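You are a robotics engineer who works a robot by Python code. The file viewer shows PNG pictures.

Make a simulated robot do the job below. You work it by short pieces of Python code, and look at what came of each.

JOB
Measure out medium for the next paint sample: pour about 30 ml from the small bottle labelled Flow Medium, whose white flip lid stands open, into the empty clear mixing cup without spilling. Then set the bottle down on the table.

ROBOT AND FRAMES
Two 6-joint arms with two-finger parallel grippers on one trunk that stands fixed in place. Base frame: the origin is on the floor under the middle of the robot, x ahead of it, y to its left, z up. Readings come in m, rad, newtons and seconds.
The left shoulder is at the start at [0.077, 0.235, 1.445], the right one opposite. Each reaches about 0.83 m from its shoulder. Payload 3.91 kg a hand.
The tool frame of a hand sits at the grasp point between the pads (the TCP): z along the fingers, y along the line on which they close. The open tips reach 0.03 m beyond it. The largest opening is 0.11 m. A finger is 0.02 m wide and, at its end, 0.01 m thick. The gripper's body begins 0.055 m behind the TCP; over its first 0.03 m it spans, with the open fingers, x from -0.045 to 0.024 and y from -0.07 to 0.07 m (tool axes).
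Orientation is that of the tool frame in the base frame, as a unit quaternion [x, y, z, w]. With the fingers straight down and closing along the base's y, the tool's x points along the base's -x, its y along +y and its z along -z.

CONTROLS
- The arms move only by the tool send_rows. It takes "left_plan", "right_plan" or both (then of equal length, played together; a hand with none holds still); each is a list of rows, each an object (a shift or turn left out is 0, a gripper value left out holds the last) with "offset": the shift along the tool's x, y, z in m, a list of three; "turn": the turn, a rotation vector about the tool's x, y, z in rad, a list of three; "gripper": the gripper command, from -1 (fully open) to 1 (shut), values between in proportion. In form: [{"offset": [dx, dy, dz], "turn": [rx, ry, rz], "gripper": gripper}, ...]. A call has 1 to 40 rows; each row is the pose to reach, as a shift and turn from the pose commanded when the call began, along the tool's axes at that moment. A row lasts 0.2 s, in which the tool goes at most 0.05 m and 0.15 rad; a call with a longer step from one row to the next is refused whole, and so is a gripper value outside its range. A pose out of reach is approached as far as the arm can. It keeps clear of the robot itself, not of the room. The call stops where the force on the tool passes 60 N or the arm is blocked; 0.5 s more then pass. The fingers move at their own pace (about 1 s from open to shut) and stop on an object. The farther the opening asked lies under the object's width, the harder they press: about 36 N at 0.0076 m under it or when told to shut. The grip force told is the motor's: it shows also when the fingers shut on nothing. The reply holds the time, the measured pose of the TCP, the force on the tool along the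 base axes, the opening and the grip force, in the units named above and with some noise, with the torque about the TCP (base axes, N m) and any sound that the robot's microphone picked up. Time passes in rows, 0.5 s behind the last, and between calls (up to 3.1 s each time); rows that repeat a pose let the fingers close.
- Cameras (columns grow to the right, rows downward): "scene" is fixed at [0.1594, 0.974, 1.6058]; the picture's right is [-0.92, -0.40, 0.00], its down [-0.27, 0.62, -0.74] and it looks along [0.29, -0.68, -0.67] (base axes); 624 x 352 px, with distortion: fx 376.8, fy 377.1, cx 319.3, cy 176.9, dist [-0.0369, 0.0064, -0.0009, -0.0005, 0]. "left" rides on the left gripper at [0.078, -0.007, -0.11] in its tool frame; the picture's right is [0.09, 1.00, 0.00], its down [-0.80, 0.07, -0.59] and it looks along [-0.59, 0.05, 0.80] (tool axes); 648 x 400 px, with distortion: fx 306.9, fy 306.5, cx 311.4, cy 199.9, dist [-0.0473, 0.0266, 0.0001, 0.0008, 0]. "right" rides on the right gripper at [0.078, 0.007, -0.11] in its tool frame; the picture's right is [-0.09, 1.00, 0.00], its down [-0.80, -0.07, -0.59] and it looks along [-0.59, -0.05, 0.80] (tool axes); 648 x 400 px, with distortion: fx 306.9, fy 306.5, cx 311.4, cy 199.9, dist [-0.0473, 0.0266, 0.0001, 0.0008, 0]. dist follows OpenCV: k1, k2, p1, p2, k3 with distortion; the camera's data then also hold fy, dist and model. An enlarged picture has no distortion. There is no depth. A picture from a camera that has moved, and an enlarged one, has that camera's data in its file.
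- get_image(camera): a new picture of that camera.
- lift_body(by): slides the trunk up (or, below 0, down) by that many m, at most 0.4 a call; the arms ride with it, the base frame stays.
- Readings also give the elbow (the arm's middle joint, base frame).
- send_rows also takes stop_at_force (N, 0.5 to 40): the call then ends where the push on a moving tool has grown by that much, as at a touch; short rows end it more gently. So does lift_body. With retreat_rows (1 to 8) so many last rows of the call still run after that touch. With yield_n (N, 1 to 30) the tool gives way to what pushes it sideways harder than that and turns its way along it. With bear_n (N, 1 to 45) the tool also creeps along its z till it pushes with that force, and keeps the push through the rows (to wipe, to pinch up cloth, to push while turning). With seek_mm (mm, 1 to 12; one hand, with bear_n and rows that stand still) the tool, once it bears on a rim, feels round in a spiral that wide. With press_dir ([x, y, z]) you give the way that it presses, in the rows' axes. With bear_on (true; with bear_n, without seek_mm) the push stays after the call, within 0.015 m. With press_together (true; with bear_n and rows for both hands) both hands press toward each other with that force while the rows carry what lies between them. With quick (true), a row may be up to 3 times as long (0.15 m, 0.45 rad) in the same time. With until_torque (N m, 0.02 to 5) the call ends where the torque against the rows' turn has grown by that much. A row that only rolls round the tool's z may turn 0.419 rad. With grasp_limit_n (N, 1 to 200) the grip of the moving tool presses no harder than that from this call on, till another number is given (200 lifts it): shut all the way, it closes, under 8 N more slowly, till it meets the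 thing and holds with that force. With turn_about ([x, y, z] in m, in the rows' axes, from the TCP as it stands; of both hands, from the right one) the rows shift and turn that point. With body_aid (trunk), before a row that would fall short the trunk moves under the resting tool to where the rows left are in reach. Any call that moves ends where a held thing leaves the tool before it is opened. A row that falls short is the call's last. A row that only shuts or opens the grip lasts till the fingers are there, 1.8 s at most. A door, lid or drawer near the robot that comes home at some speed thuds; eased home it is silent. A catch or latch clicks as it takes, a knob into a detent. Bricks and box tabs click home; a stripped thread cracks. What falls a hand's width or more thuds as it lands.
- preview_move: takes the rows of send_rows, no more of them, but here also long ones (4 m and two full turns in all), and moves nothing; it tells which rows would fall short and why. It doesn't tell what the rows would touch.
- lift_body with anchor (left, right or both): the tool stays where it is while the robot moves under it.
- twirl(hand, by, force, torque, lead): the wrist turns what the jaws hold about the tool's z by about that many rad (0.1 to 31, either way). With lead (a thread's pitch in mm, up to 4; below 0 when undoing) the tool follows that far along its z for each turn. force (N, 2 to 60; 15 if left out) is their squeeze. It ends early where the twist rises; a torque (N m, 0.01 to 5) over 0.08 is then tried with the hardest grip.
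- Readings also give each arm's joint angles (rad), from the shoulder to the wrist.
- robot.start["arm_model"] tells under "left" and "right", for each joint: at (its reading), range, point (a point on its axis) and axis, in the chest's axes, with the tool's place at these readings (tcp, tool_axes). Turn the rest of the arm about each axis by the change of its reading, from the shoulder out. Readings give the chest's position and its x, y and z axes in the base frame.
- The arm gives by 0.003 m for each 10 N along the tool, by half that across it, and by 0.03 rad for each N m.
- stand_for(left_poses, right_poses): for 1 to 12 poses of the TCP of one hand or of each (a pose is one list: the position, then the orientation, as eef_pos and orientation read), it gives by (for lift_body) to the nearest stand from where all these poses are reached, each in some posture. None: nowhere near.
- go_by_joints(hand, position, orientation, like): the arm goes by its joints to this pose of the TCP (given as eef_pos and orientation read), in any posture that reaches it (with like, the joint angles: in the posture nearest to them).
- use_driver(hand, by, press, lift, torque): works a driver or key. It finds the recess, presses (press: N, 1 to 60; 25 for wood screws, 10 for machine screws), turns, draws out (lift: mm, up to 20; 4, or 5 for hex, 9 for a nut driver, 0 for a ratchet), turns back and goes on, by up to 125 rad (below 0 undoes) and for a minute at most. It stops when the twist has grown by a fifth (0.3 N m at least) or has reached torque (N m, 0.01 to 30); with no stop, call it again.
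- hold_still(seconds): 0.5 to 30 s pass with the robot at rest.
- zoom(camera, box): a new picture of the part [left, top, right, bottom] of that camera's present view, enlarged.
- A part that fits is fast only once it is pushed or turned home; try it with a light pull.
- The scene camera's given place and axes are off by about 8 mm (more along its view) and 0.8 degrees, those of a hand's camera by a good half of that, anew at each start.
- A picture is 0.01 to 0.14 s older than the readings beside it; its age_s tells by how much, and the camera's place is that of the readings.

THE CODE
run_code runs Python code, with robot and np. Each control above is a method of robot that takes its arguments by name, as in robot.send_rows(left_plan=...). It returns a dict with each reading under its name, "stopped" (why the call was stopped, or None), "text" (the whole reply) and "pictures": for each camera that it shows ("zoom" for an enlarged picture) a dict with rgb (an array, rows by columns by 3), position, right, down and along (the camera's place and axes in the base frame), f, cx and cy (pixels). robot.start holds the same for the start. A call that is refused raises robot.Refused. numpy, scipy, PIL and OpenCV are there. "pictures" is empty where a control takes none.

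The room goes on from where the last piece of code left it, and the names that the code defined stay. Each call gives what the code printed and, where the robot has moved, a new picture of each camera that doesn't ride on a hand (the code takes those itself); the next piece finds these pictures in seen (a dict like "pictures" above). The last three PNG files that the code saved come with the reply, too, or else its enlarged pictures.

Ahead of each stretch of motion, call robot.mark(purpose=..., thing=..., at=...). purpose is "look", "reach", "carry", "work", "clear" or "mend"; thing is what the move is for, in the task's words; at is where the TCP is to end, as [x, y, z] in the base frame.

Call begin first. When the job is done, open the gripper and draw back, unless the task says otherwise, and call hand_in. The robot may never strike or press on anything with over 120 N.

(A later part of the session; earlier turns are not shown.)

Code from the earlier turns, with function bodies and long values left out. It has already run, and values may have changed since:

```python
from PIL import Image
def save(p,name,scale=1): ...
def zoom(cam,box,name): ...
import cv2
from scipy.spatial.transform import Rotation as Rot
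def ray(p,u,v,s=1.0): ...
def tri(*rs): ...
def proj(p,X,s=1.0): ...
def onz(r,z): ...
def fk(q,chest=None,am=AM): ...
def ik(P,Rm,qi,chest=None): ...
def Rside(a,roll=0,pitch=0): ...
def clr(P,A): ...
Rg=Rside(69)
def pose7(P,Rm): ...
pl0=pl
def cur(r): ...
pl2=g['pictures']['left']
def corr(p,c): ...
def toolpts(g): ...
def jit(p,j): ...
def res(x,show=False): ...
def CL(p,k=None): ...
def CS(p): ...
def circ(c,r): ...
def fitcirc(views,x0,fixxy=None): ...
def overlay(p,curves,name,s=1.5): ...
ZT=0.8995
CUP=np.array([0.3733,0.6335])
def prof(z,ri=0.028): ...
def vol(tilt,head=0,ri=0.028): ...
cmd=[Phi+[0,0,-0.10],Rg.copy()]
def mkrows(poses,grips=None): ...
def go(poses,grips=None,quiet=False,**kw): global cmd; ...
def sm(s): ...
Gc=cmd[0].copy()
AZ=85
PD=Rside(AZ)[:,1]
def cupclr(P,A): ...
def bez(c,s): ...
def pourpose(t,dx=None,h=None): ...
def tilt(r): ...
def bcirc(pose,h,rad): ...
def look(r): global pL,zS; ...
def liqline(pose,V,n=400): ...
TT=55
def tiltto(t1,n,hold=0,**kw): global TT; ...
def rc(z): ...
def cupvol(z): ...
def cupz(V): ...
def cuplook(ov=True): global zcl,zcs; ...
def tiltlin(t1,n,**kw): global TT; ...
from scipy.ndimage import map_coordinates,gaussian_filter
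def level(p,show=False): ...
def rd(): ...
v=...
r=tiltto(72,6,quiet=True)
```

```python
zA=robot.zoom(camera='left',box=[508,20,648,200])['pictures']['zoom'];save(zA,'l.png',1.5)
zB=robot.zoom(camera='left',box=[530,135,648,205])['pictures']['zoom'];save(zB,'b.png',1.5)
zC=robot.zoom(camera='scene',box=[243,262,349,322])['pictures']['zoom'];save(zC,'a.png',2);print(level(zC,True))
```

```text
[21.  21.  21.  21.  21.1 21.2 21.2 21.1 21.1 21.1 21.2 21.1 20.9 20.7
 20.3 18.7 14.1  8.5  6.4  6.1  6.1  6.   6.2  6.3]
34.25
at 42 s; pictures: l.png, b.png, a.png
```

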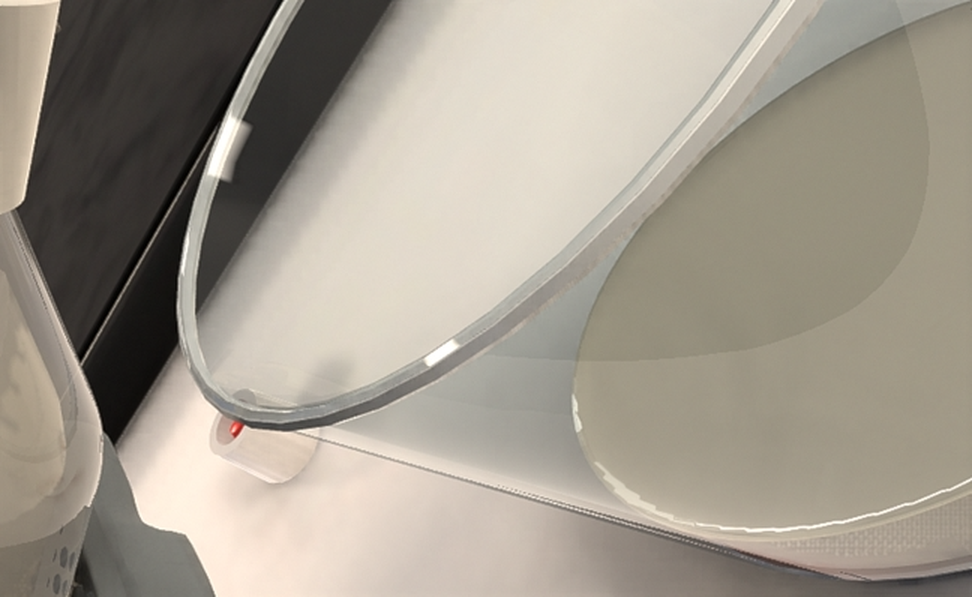

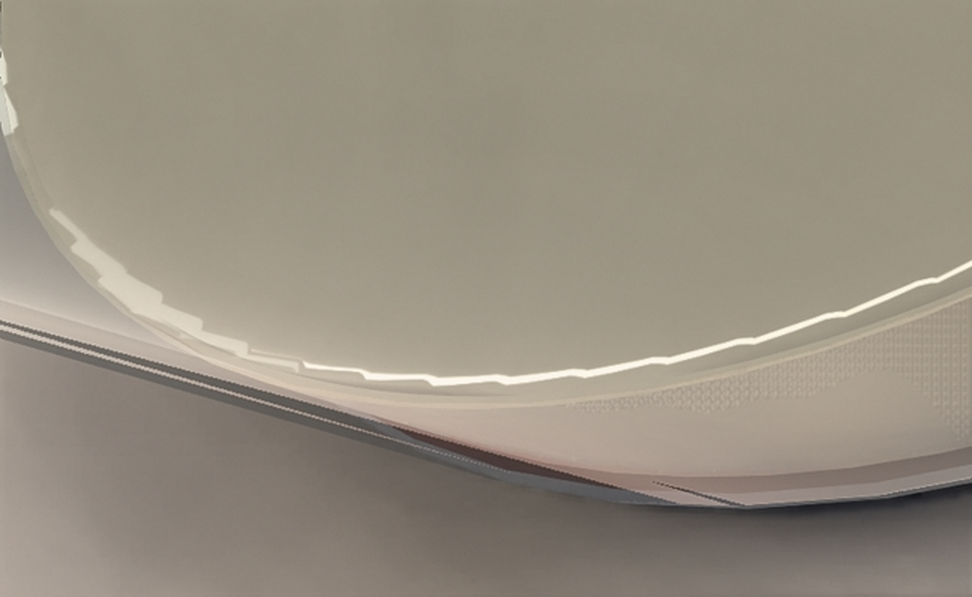

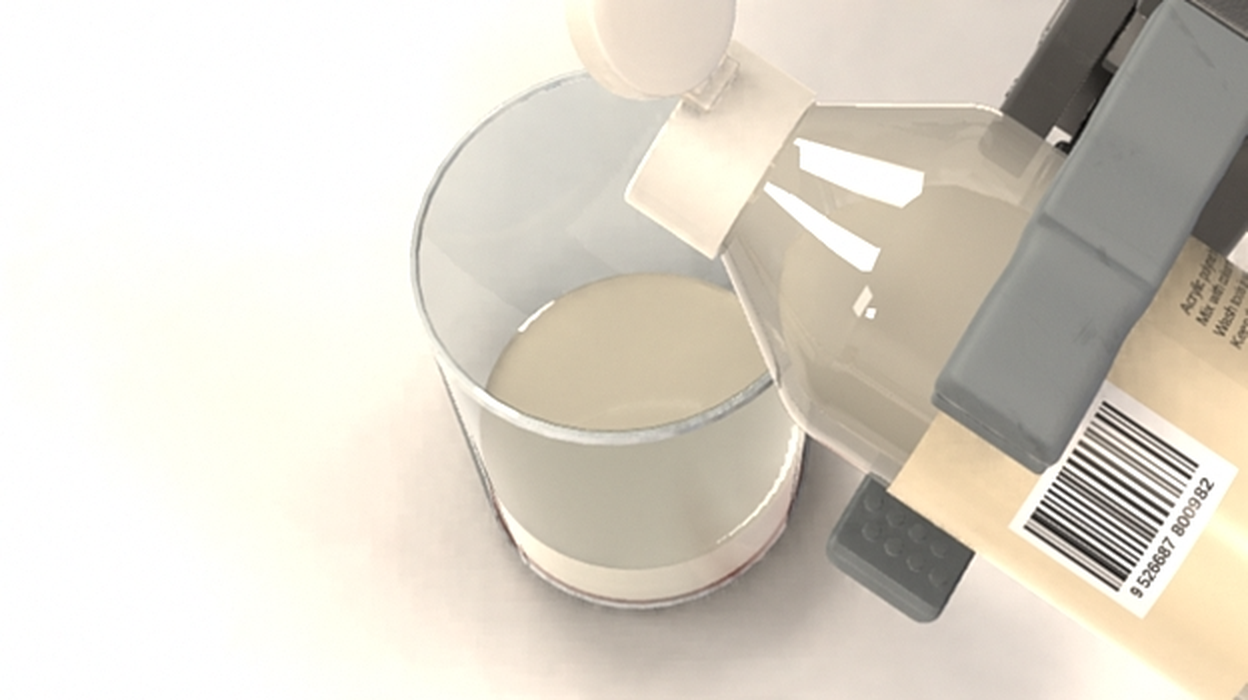

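```python
back=[]
for t,a_ in((70.5,0.8),(67.5,0.5),(63.5,0.2),(59,0)):
    ADJ=0.002*PD*a_;back.append(pourpose(t))
ADJ=np.zeros(3)
Ps=back[-1][0];Pend=Gc+[0,0,0.004]
ctrl2=[Ps,Ps+[-0.012,-0.003,0.05],np.array([0.26,0.52,1.085]),np.array([0.49,0.49,1.08]),Pend+[0,0,0.07],Pend]
N=26
for s in np.arange(1,N+1)/N:
    u=0.55*s+1.85*s*s-1.4*s**3
    w=min(s/0.55,1);back.append((bez(ctrl2,u),Rside(AZ+(69-AZ)*sm((s-0.15)/0.65),59*(1-(w+w*w-w**3)))))
st=[(np.linalg.norm(P-Pp),Rot.from_matrix(Ap.T@A).magnitude()) for (P,A),(Pp,Ap) in zip(back,[tuple(cmd)]+back)]
clr_=[cupclr(*c)[0] for c in back];print(np.round(clr_,3),np.max(st,0),back[-3][0],back[-2][0],back[-1][0])
assert min(clr_)>0.009
robot.mark(purpose='carry',thing='Flow Medium bottle',at=[float(v) for v in Gc])
r=go(back)
pl5=robot.get_image(camera='left')['pictures']['left'];save(pl5,'l.png',1.5)
z=robot.zoom(camera='scene',box=[196,160,320,245])['pictures']['zoom'];save(z,'a.png',1.5)
```

```text
[0.012 0.014 0.013 0.01  0.012 0.02  0.026 0.03  0.036 0.045 0.043 0.037
 0.035 0.037 0.043 0.053 0.067 0.084 0.101 0.111 0.121 0.129 0.136 0.14
 0.144 0.146 0.147 0.147 0.148 0.148] [0.0281 0.0959] [0.5653 0.497  0.9774] [0.5655 0.497  0.9734] [0.5655 0.497  0.9715]
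t: 48.6
left_eef_pos: [0.5671, 0.4972, 0.9713]
left_orientation: [0.584, 0.401, 0.583, -0.399]
left_force: [0.7, 0.6, -0.4]
left_moment: [-0.01, 0.02, -0.02]
left_grip_width: 0.0572
left_gripper_force: 16.2
left_joint angles: [0.302, 0.227, 0.0, 1.143, 1.751, 1.185, 1.709]
left_elbow: [0.2064, 0.3052, 1.0278]
left joints allow a turn about the tool's z of: [4.712, -1.222]
at 49 s; pictures: scene, l.png, a.png
```

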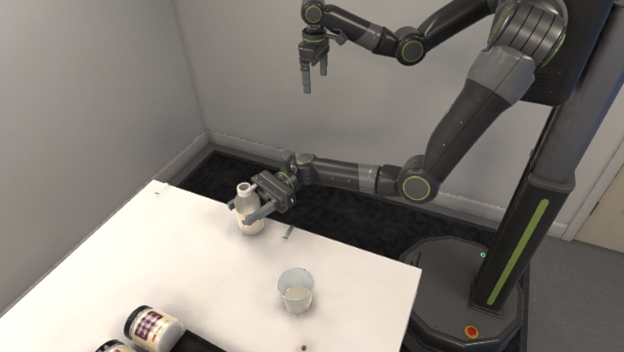

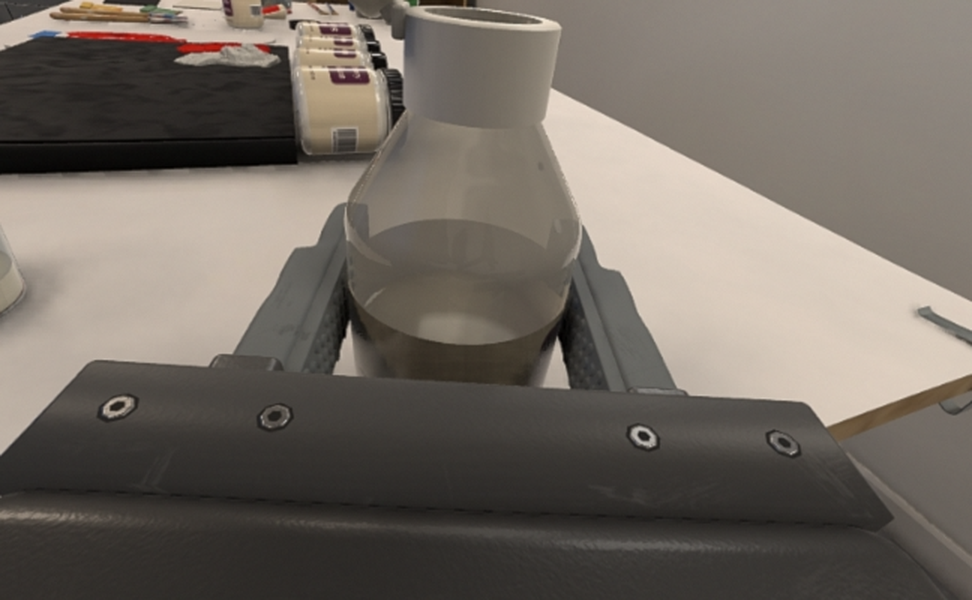

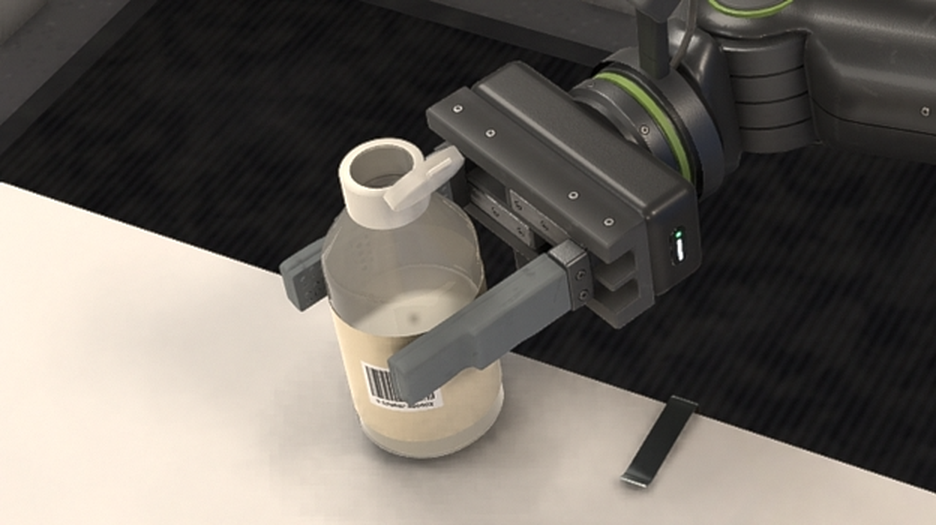

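```python
r=go([(Pend-[0,0,d_],Rg) for d_ in(0.002,0.004,0.0055,0.0065)],stop_at_force=4)
z=robot.zoom(camera='scene',box=[196,160,320,245])['pictures']['zoom'];overlay(CS(z),[(circ([*cur(r)[0][:2],1.0331],0.0152),(0,0,255))],'a.png')
```

```text
STOPPED stopped in row 4 (left hand): the force on the tool changed by as much as was asked; the commanded pose now lies on the row's line, as far along as the tool got
t: 50.1
left_eef_pos: [0.5654, 0.4977, 0.9665]
left_orientation: [0.584, 0.401, 0.583, -0.399]
left_force: [0.2, 0.0, -0.3]
left_moment: [-0.02, -0.03, -0.01]
left_grip_width: 0.0572
left_gripper_force: 16.0
left_joint angles: [0.305, 0.225, 0.0, 1.124, 1.742, 1.182, 1.726]
left_elbow: [0.2111, 0.3086, 1.0276]
left joints allow a turn about the tool's z of: [4.712, -1.222]
stopped in row 4 (left hand): the force on the tool changed by as much as was asked; the commanded pose now lies on the row's line, as far along as the tool got
at 50 s; pictures: scene, a.png
```

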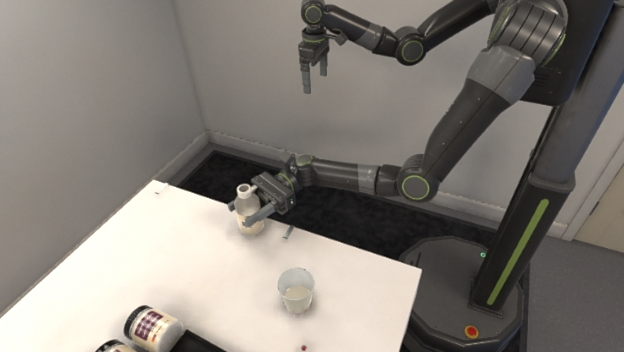

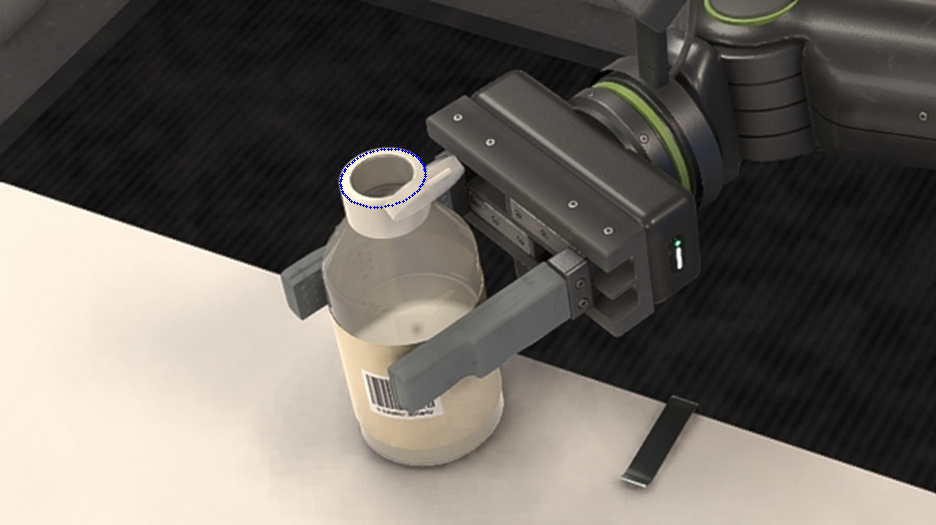

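```python
P0=cmd[0].copy();R0=cmd[1].copy();Pf=P0+R0@np.array([0.06,0,-0.14])
robot.mark(purpose='clear',thing='Flow Medium bottle',at=[float(v) for v in Pf])
N=9
path=[(P0,R0)]+[(P0+R0@np.array([0.06*sm((s-0.3)/0.7),0,-0.14*sm(s)]),R0) for s in np.arange(1,N+1)/N]
r=go(path,[-1]*(N+1))
z6=robot.zoom(camera='left',box=[245,95,365,175])['pictures']['zoom']
overlay(CL(z6),[(circ([0.5662,0.4975,0.9742],0.0292),(255,0,0)),(circ([0.5662,0.4975,0.9672-0.0122],0.0275),(0,0,255))],'l.png')
zD=robot.zoom(camera='scene',box=[215,175,395,350])['pictures']['zoom'];save(zD,'a.png',2)
zE=robot.zoom(camera='left',box=[10,90,150,192])['pictures']['zoom'];save(zE,'b.png',1.5)
print(rd())
```

```text
t: 53.2
left_eef_pos: [0.5147, 0.3673, 1.0273]
left_orientation: [0.584, 0.401, 0.581, -0.4]
left_force: [0.0, -0.2, -0.5]
left_moment: [0.03, -0.02, -0.01]
left_grip_width: 0.1096
left_gripper_force: 0.0
left_joint angles: [0.152, -0.091, 0.0, 1.576, 1.539, 1.244, 1.412]
left_elbow: [0.1507, 0.2012, 1.0025]
left joints allow a turn about the tool's z of: [4.363, -1.571]
34.5
at 53 s; pictures: scene, l.png, a.png, b.png
```

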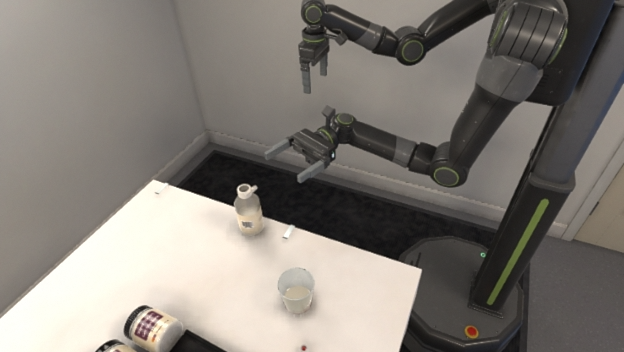

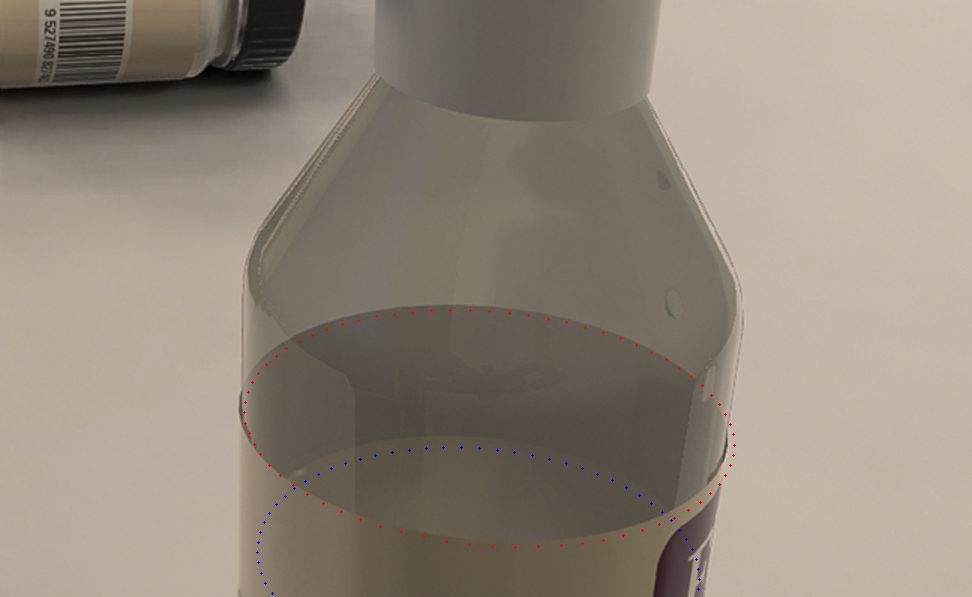

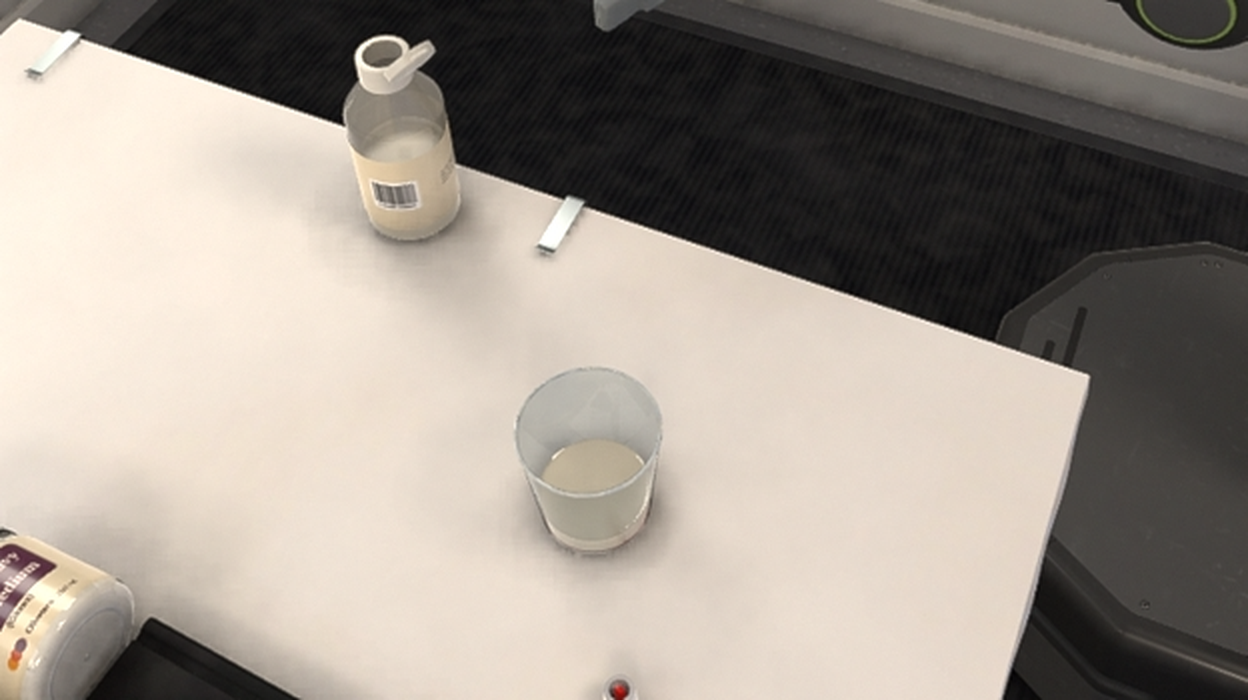

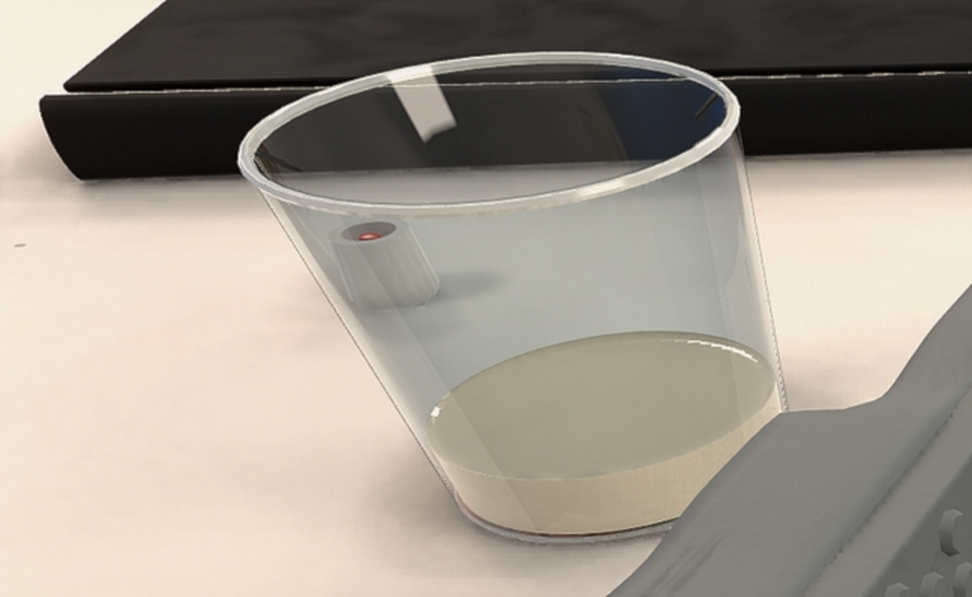

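```python
S=onz(ray(CL(zE),20,245,1.5),ZT);print(S)
pl6=robot.get_image(camera='left')['pictures']['left'];ims=[]
for p in(pl0,pl2,pl6):
    u=proj(CL(p),S)[0];print(u)
    ims.append(cv2.resize(cv2.getRectSubPix(np.asarray(p['rgb']).astype(np.uint8),(40,40),(float(u[0]),float(u[1]))),None,fx=8,fy=8,interpolation=cv2.INTER_CUBIC))
Image.fromarray(np.hstack(ims)).save('a.png')
```

```text
[0.238  0.7655 0.8995]
[593.9553 -10.7336]
[  9.5943 130.9993]
[  0.8651 131.9126]
at 53 s; pictures: a.png
```

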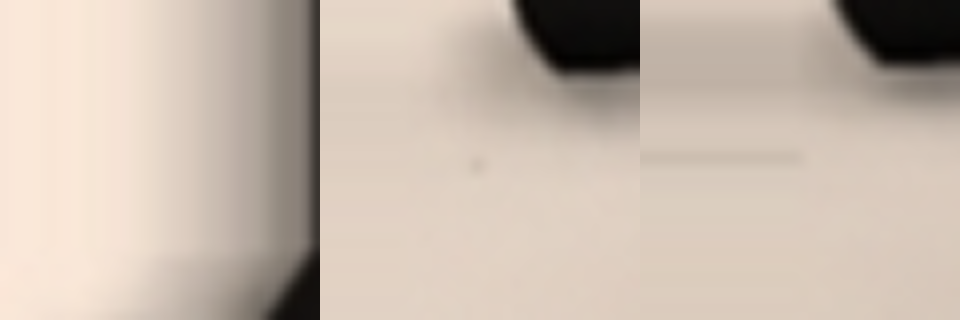

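Request:
hand_in()

```text
Handed in.
```

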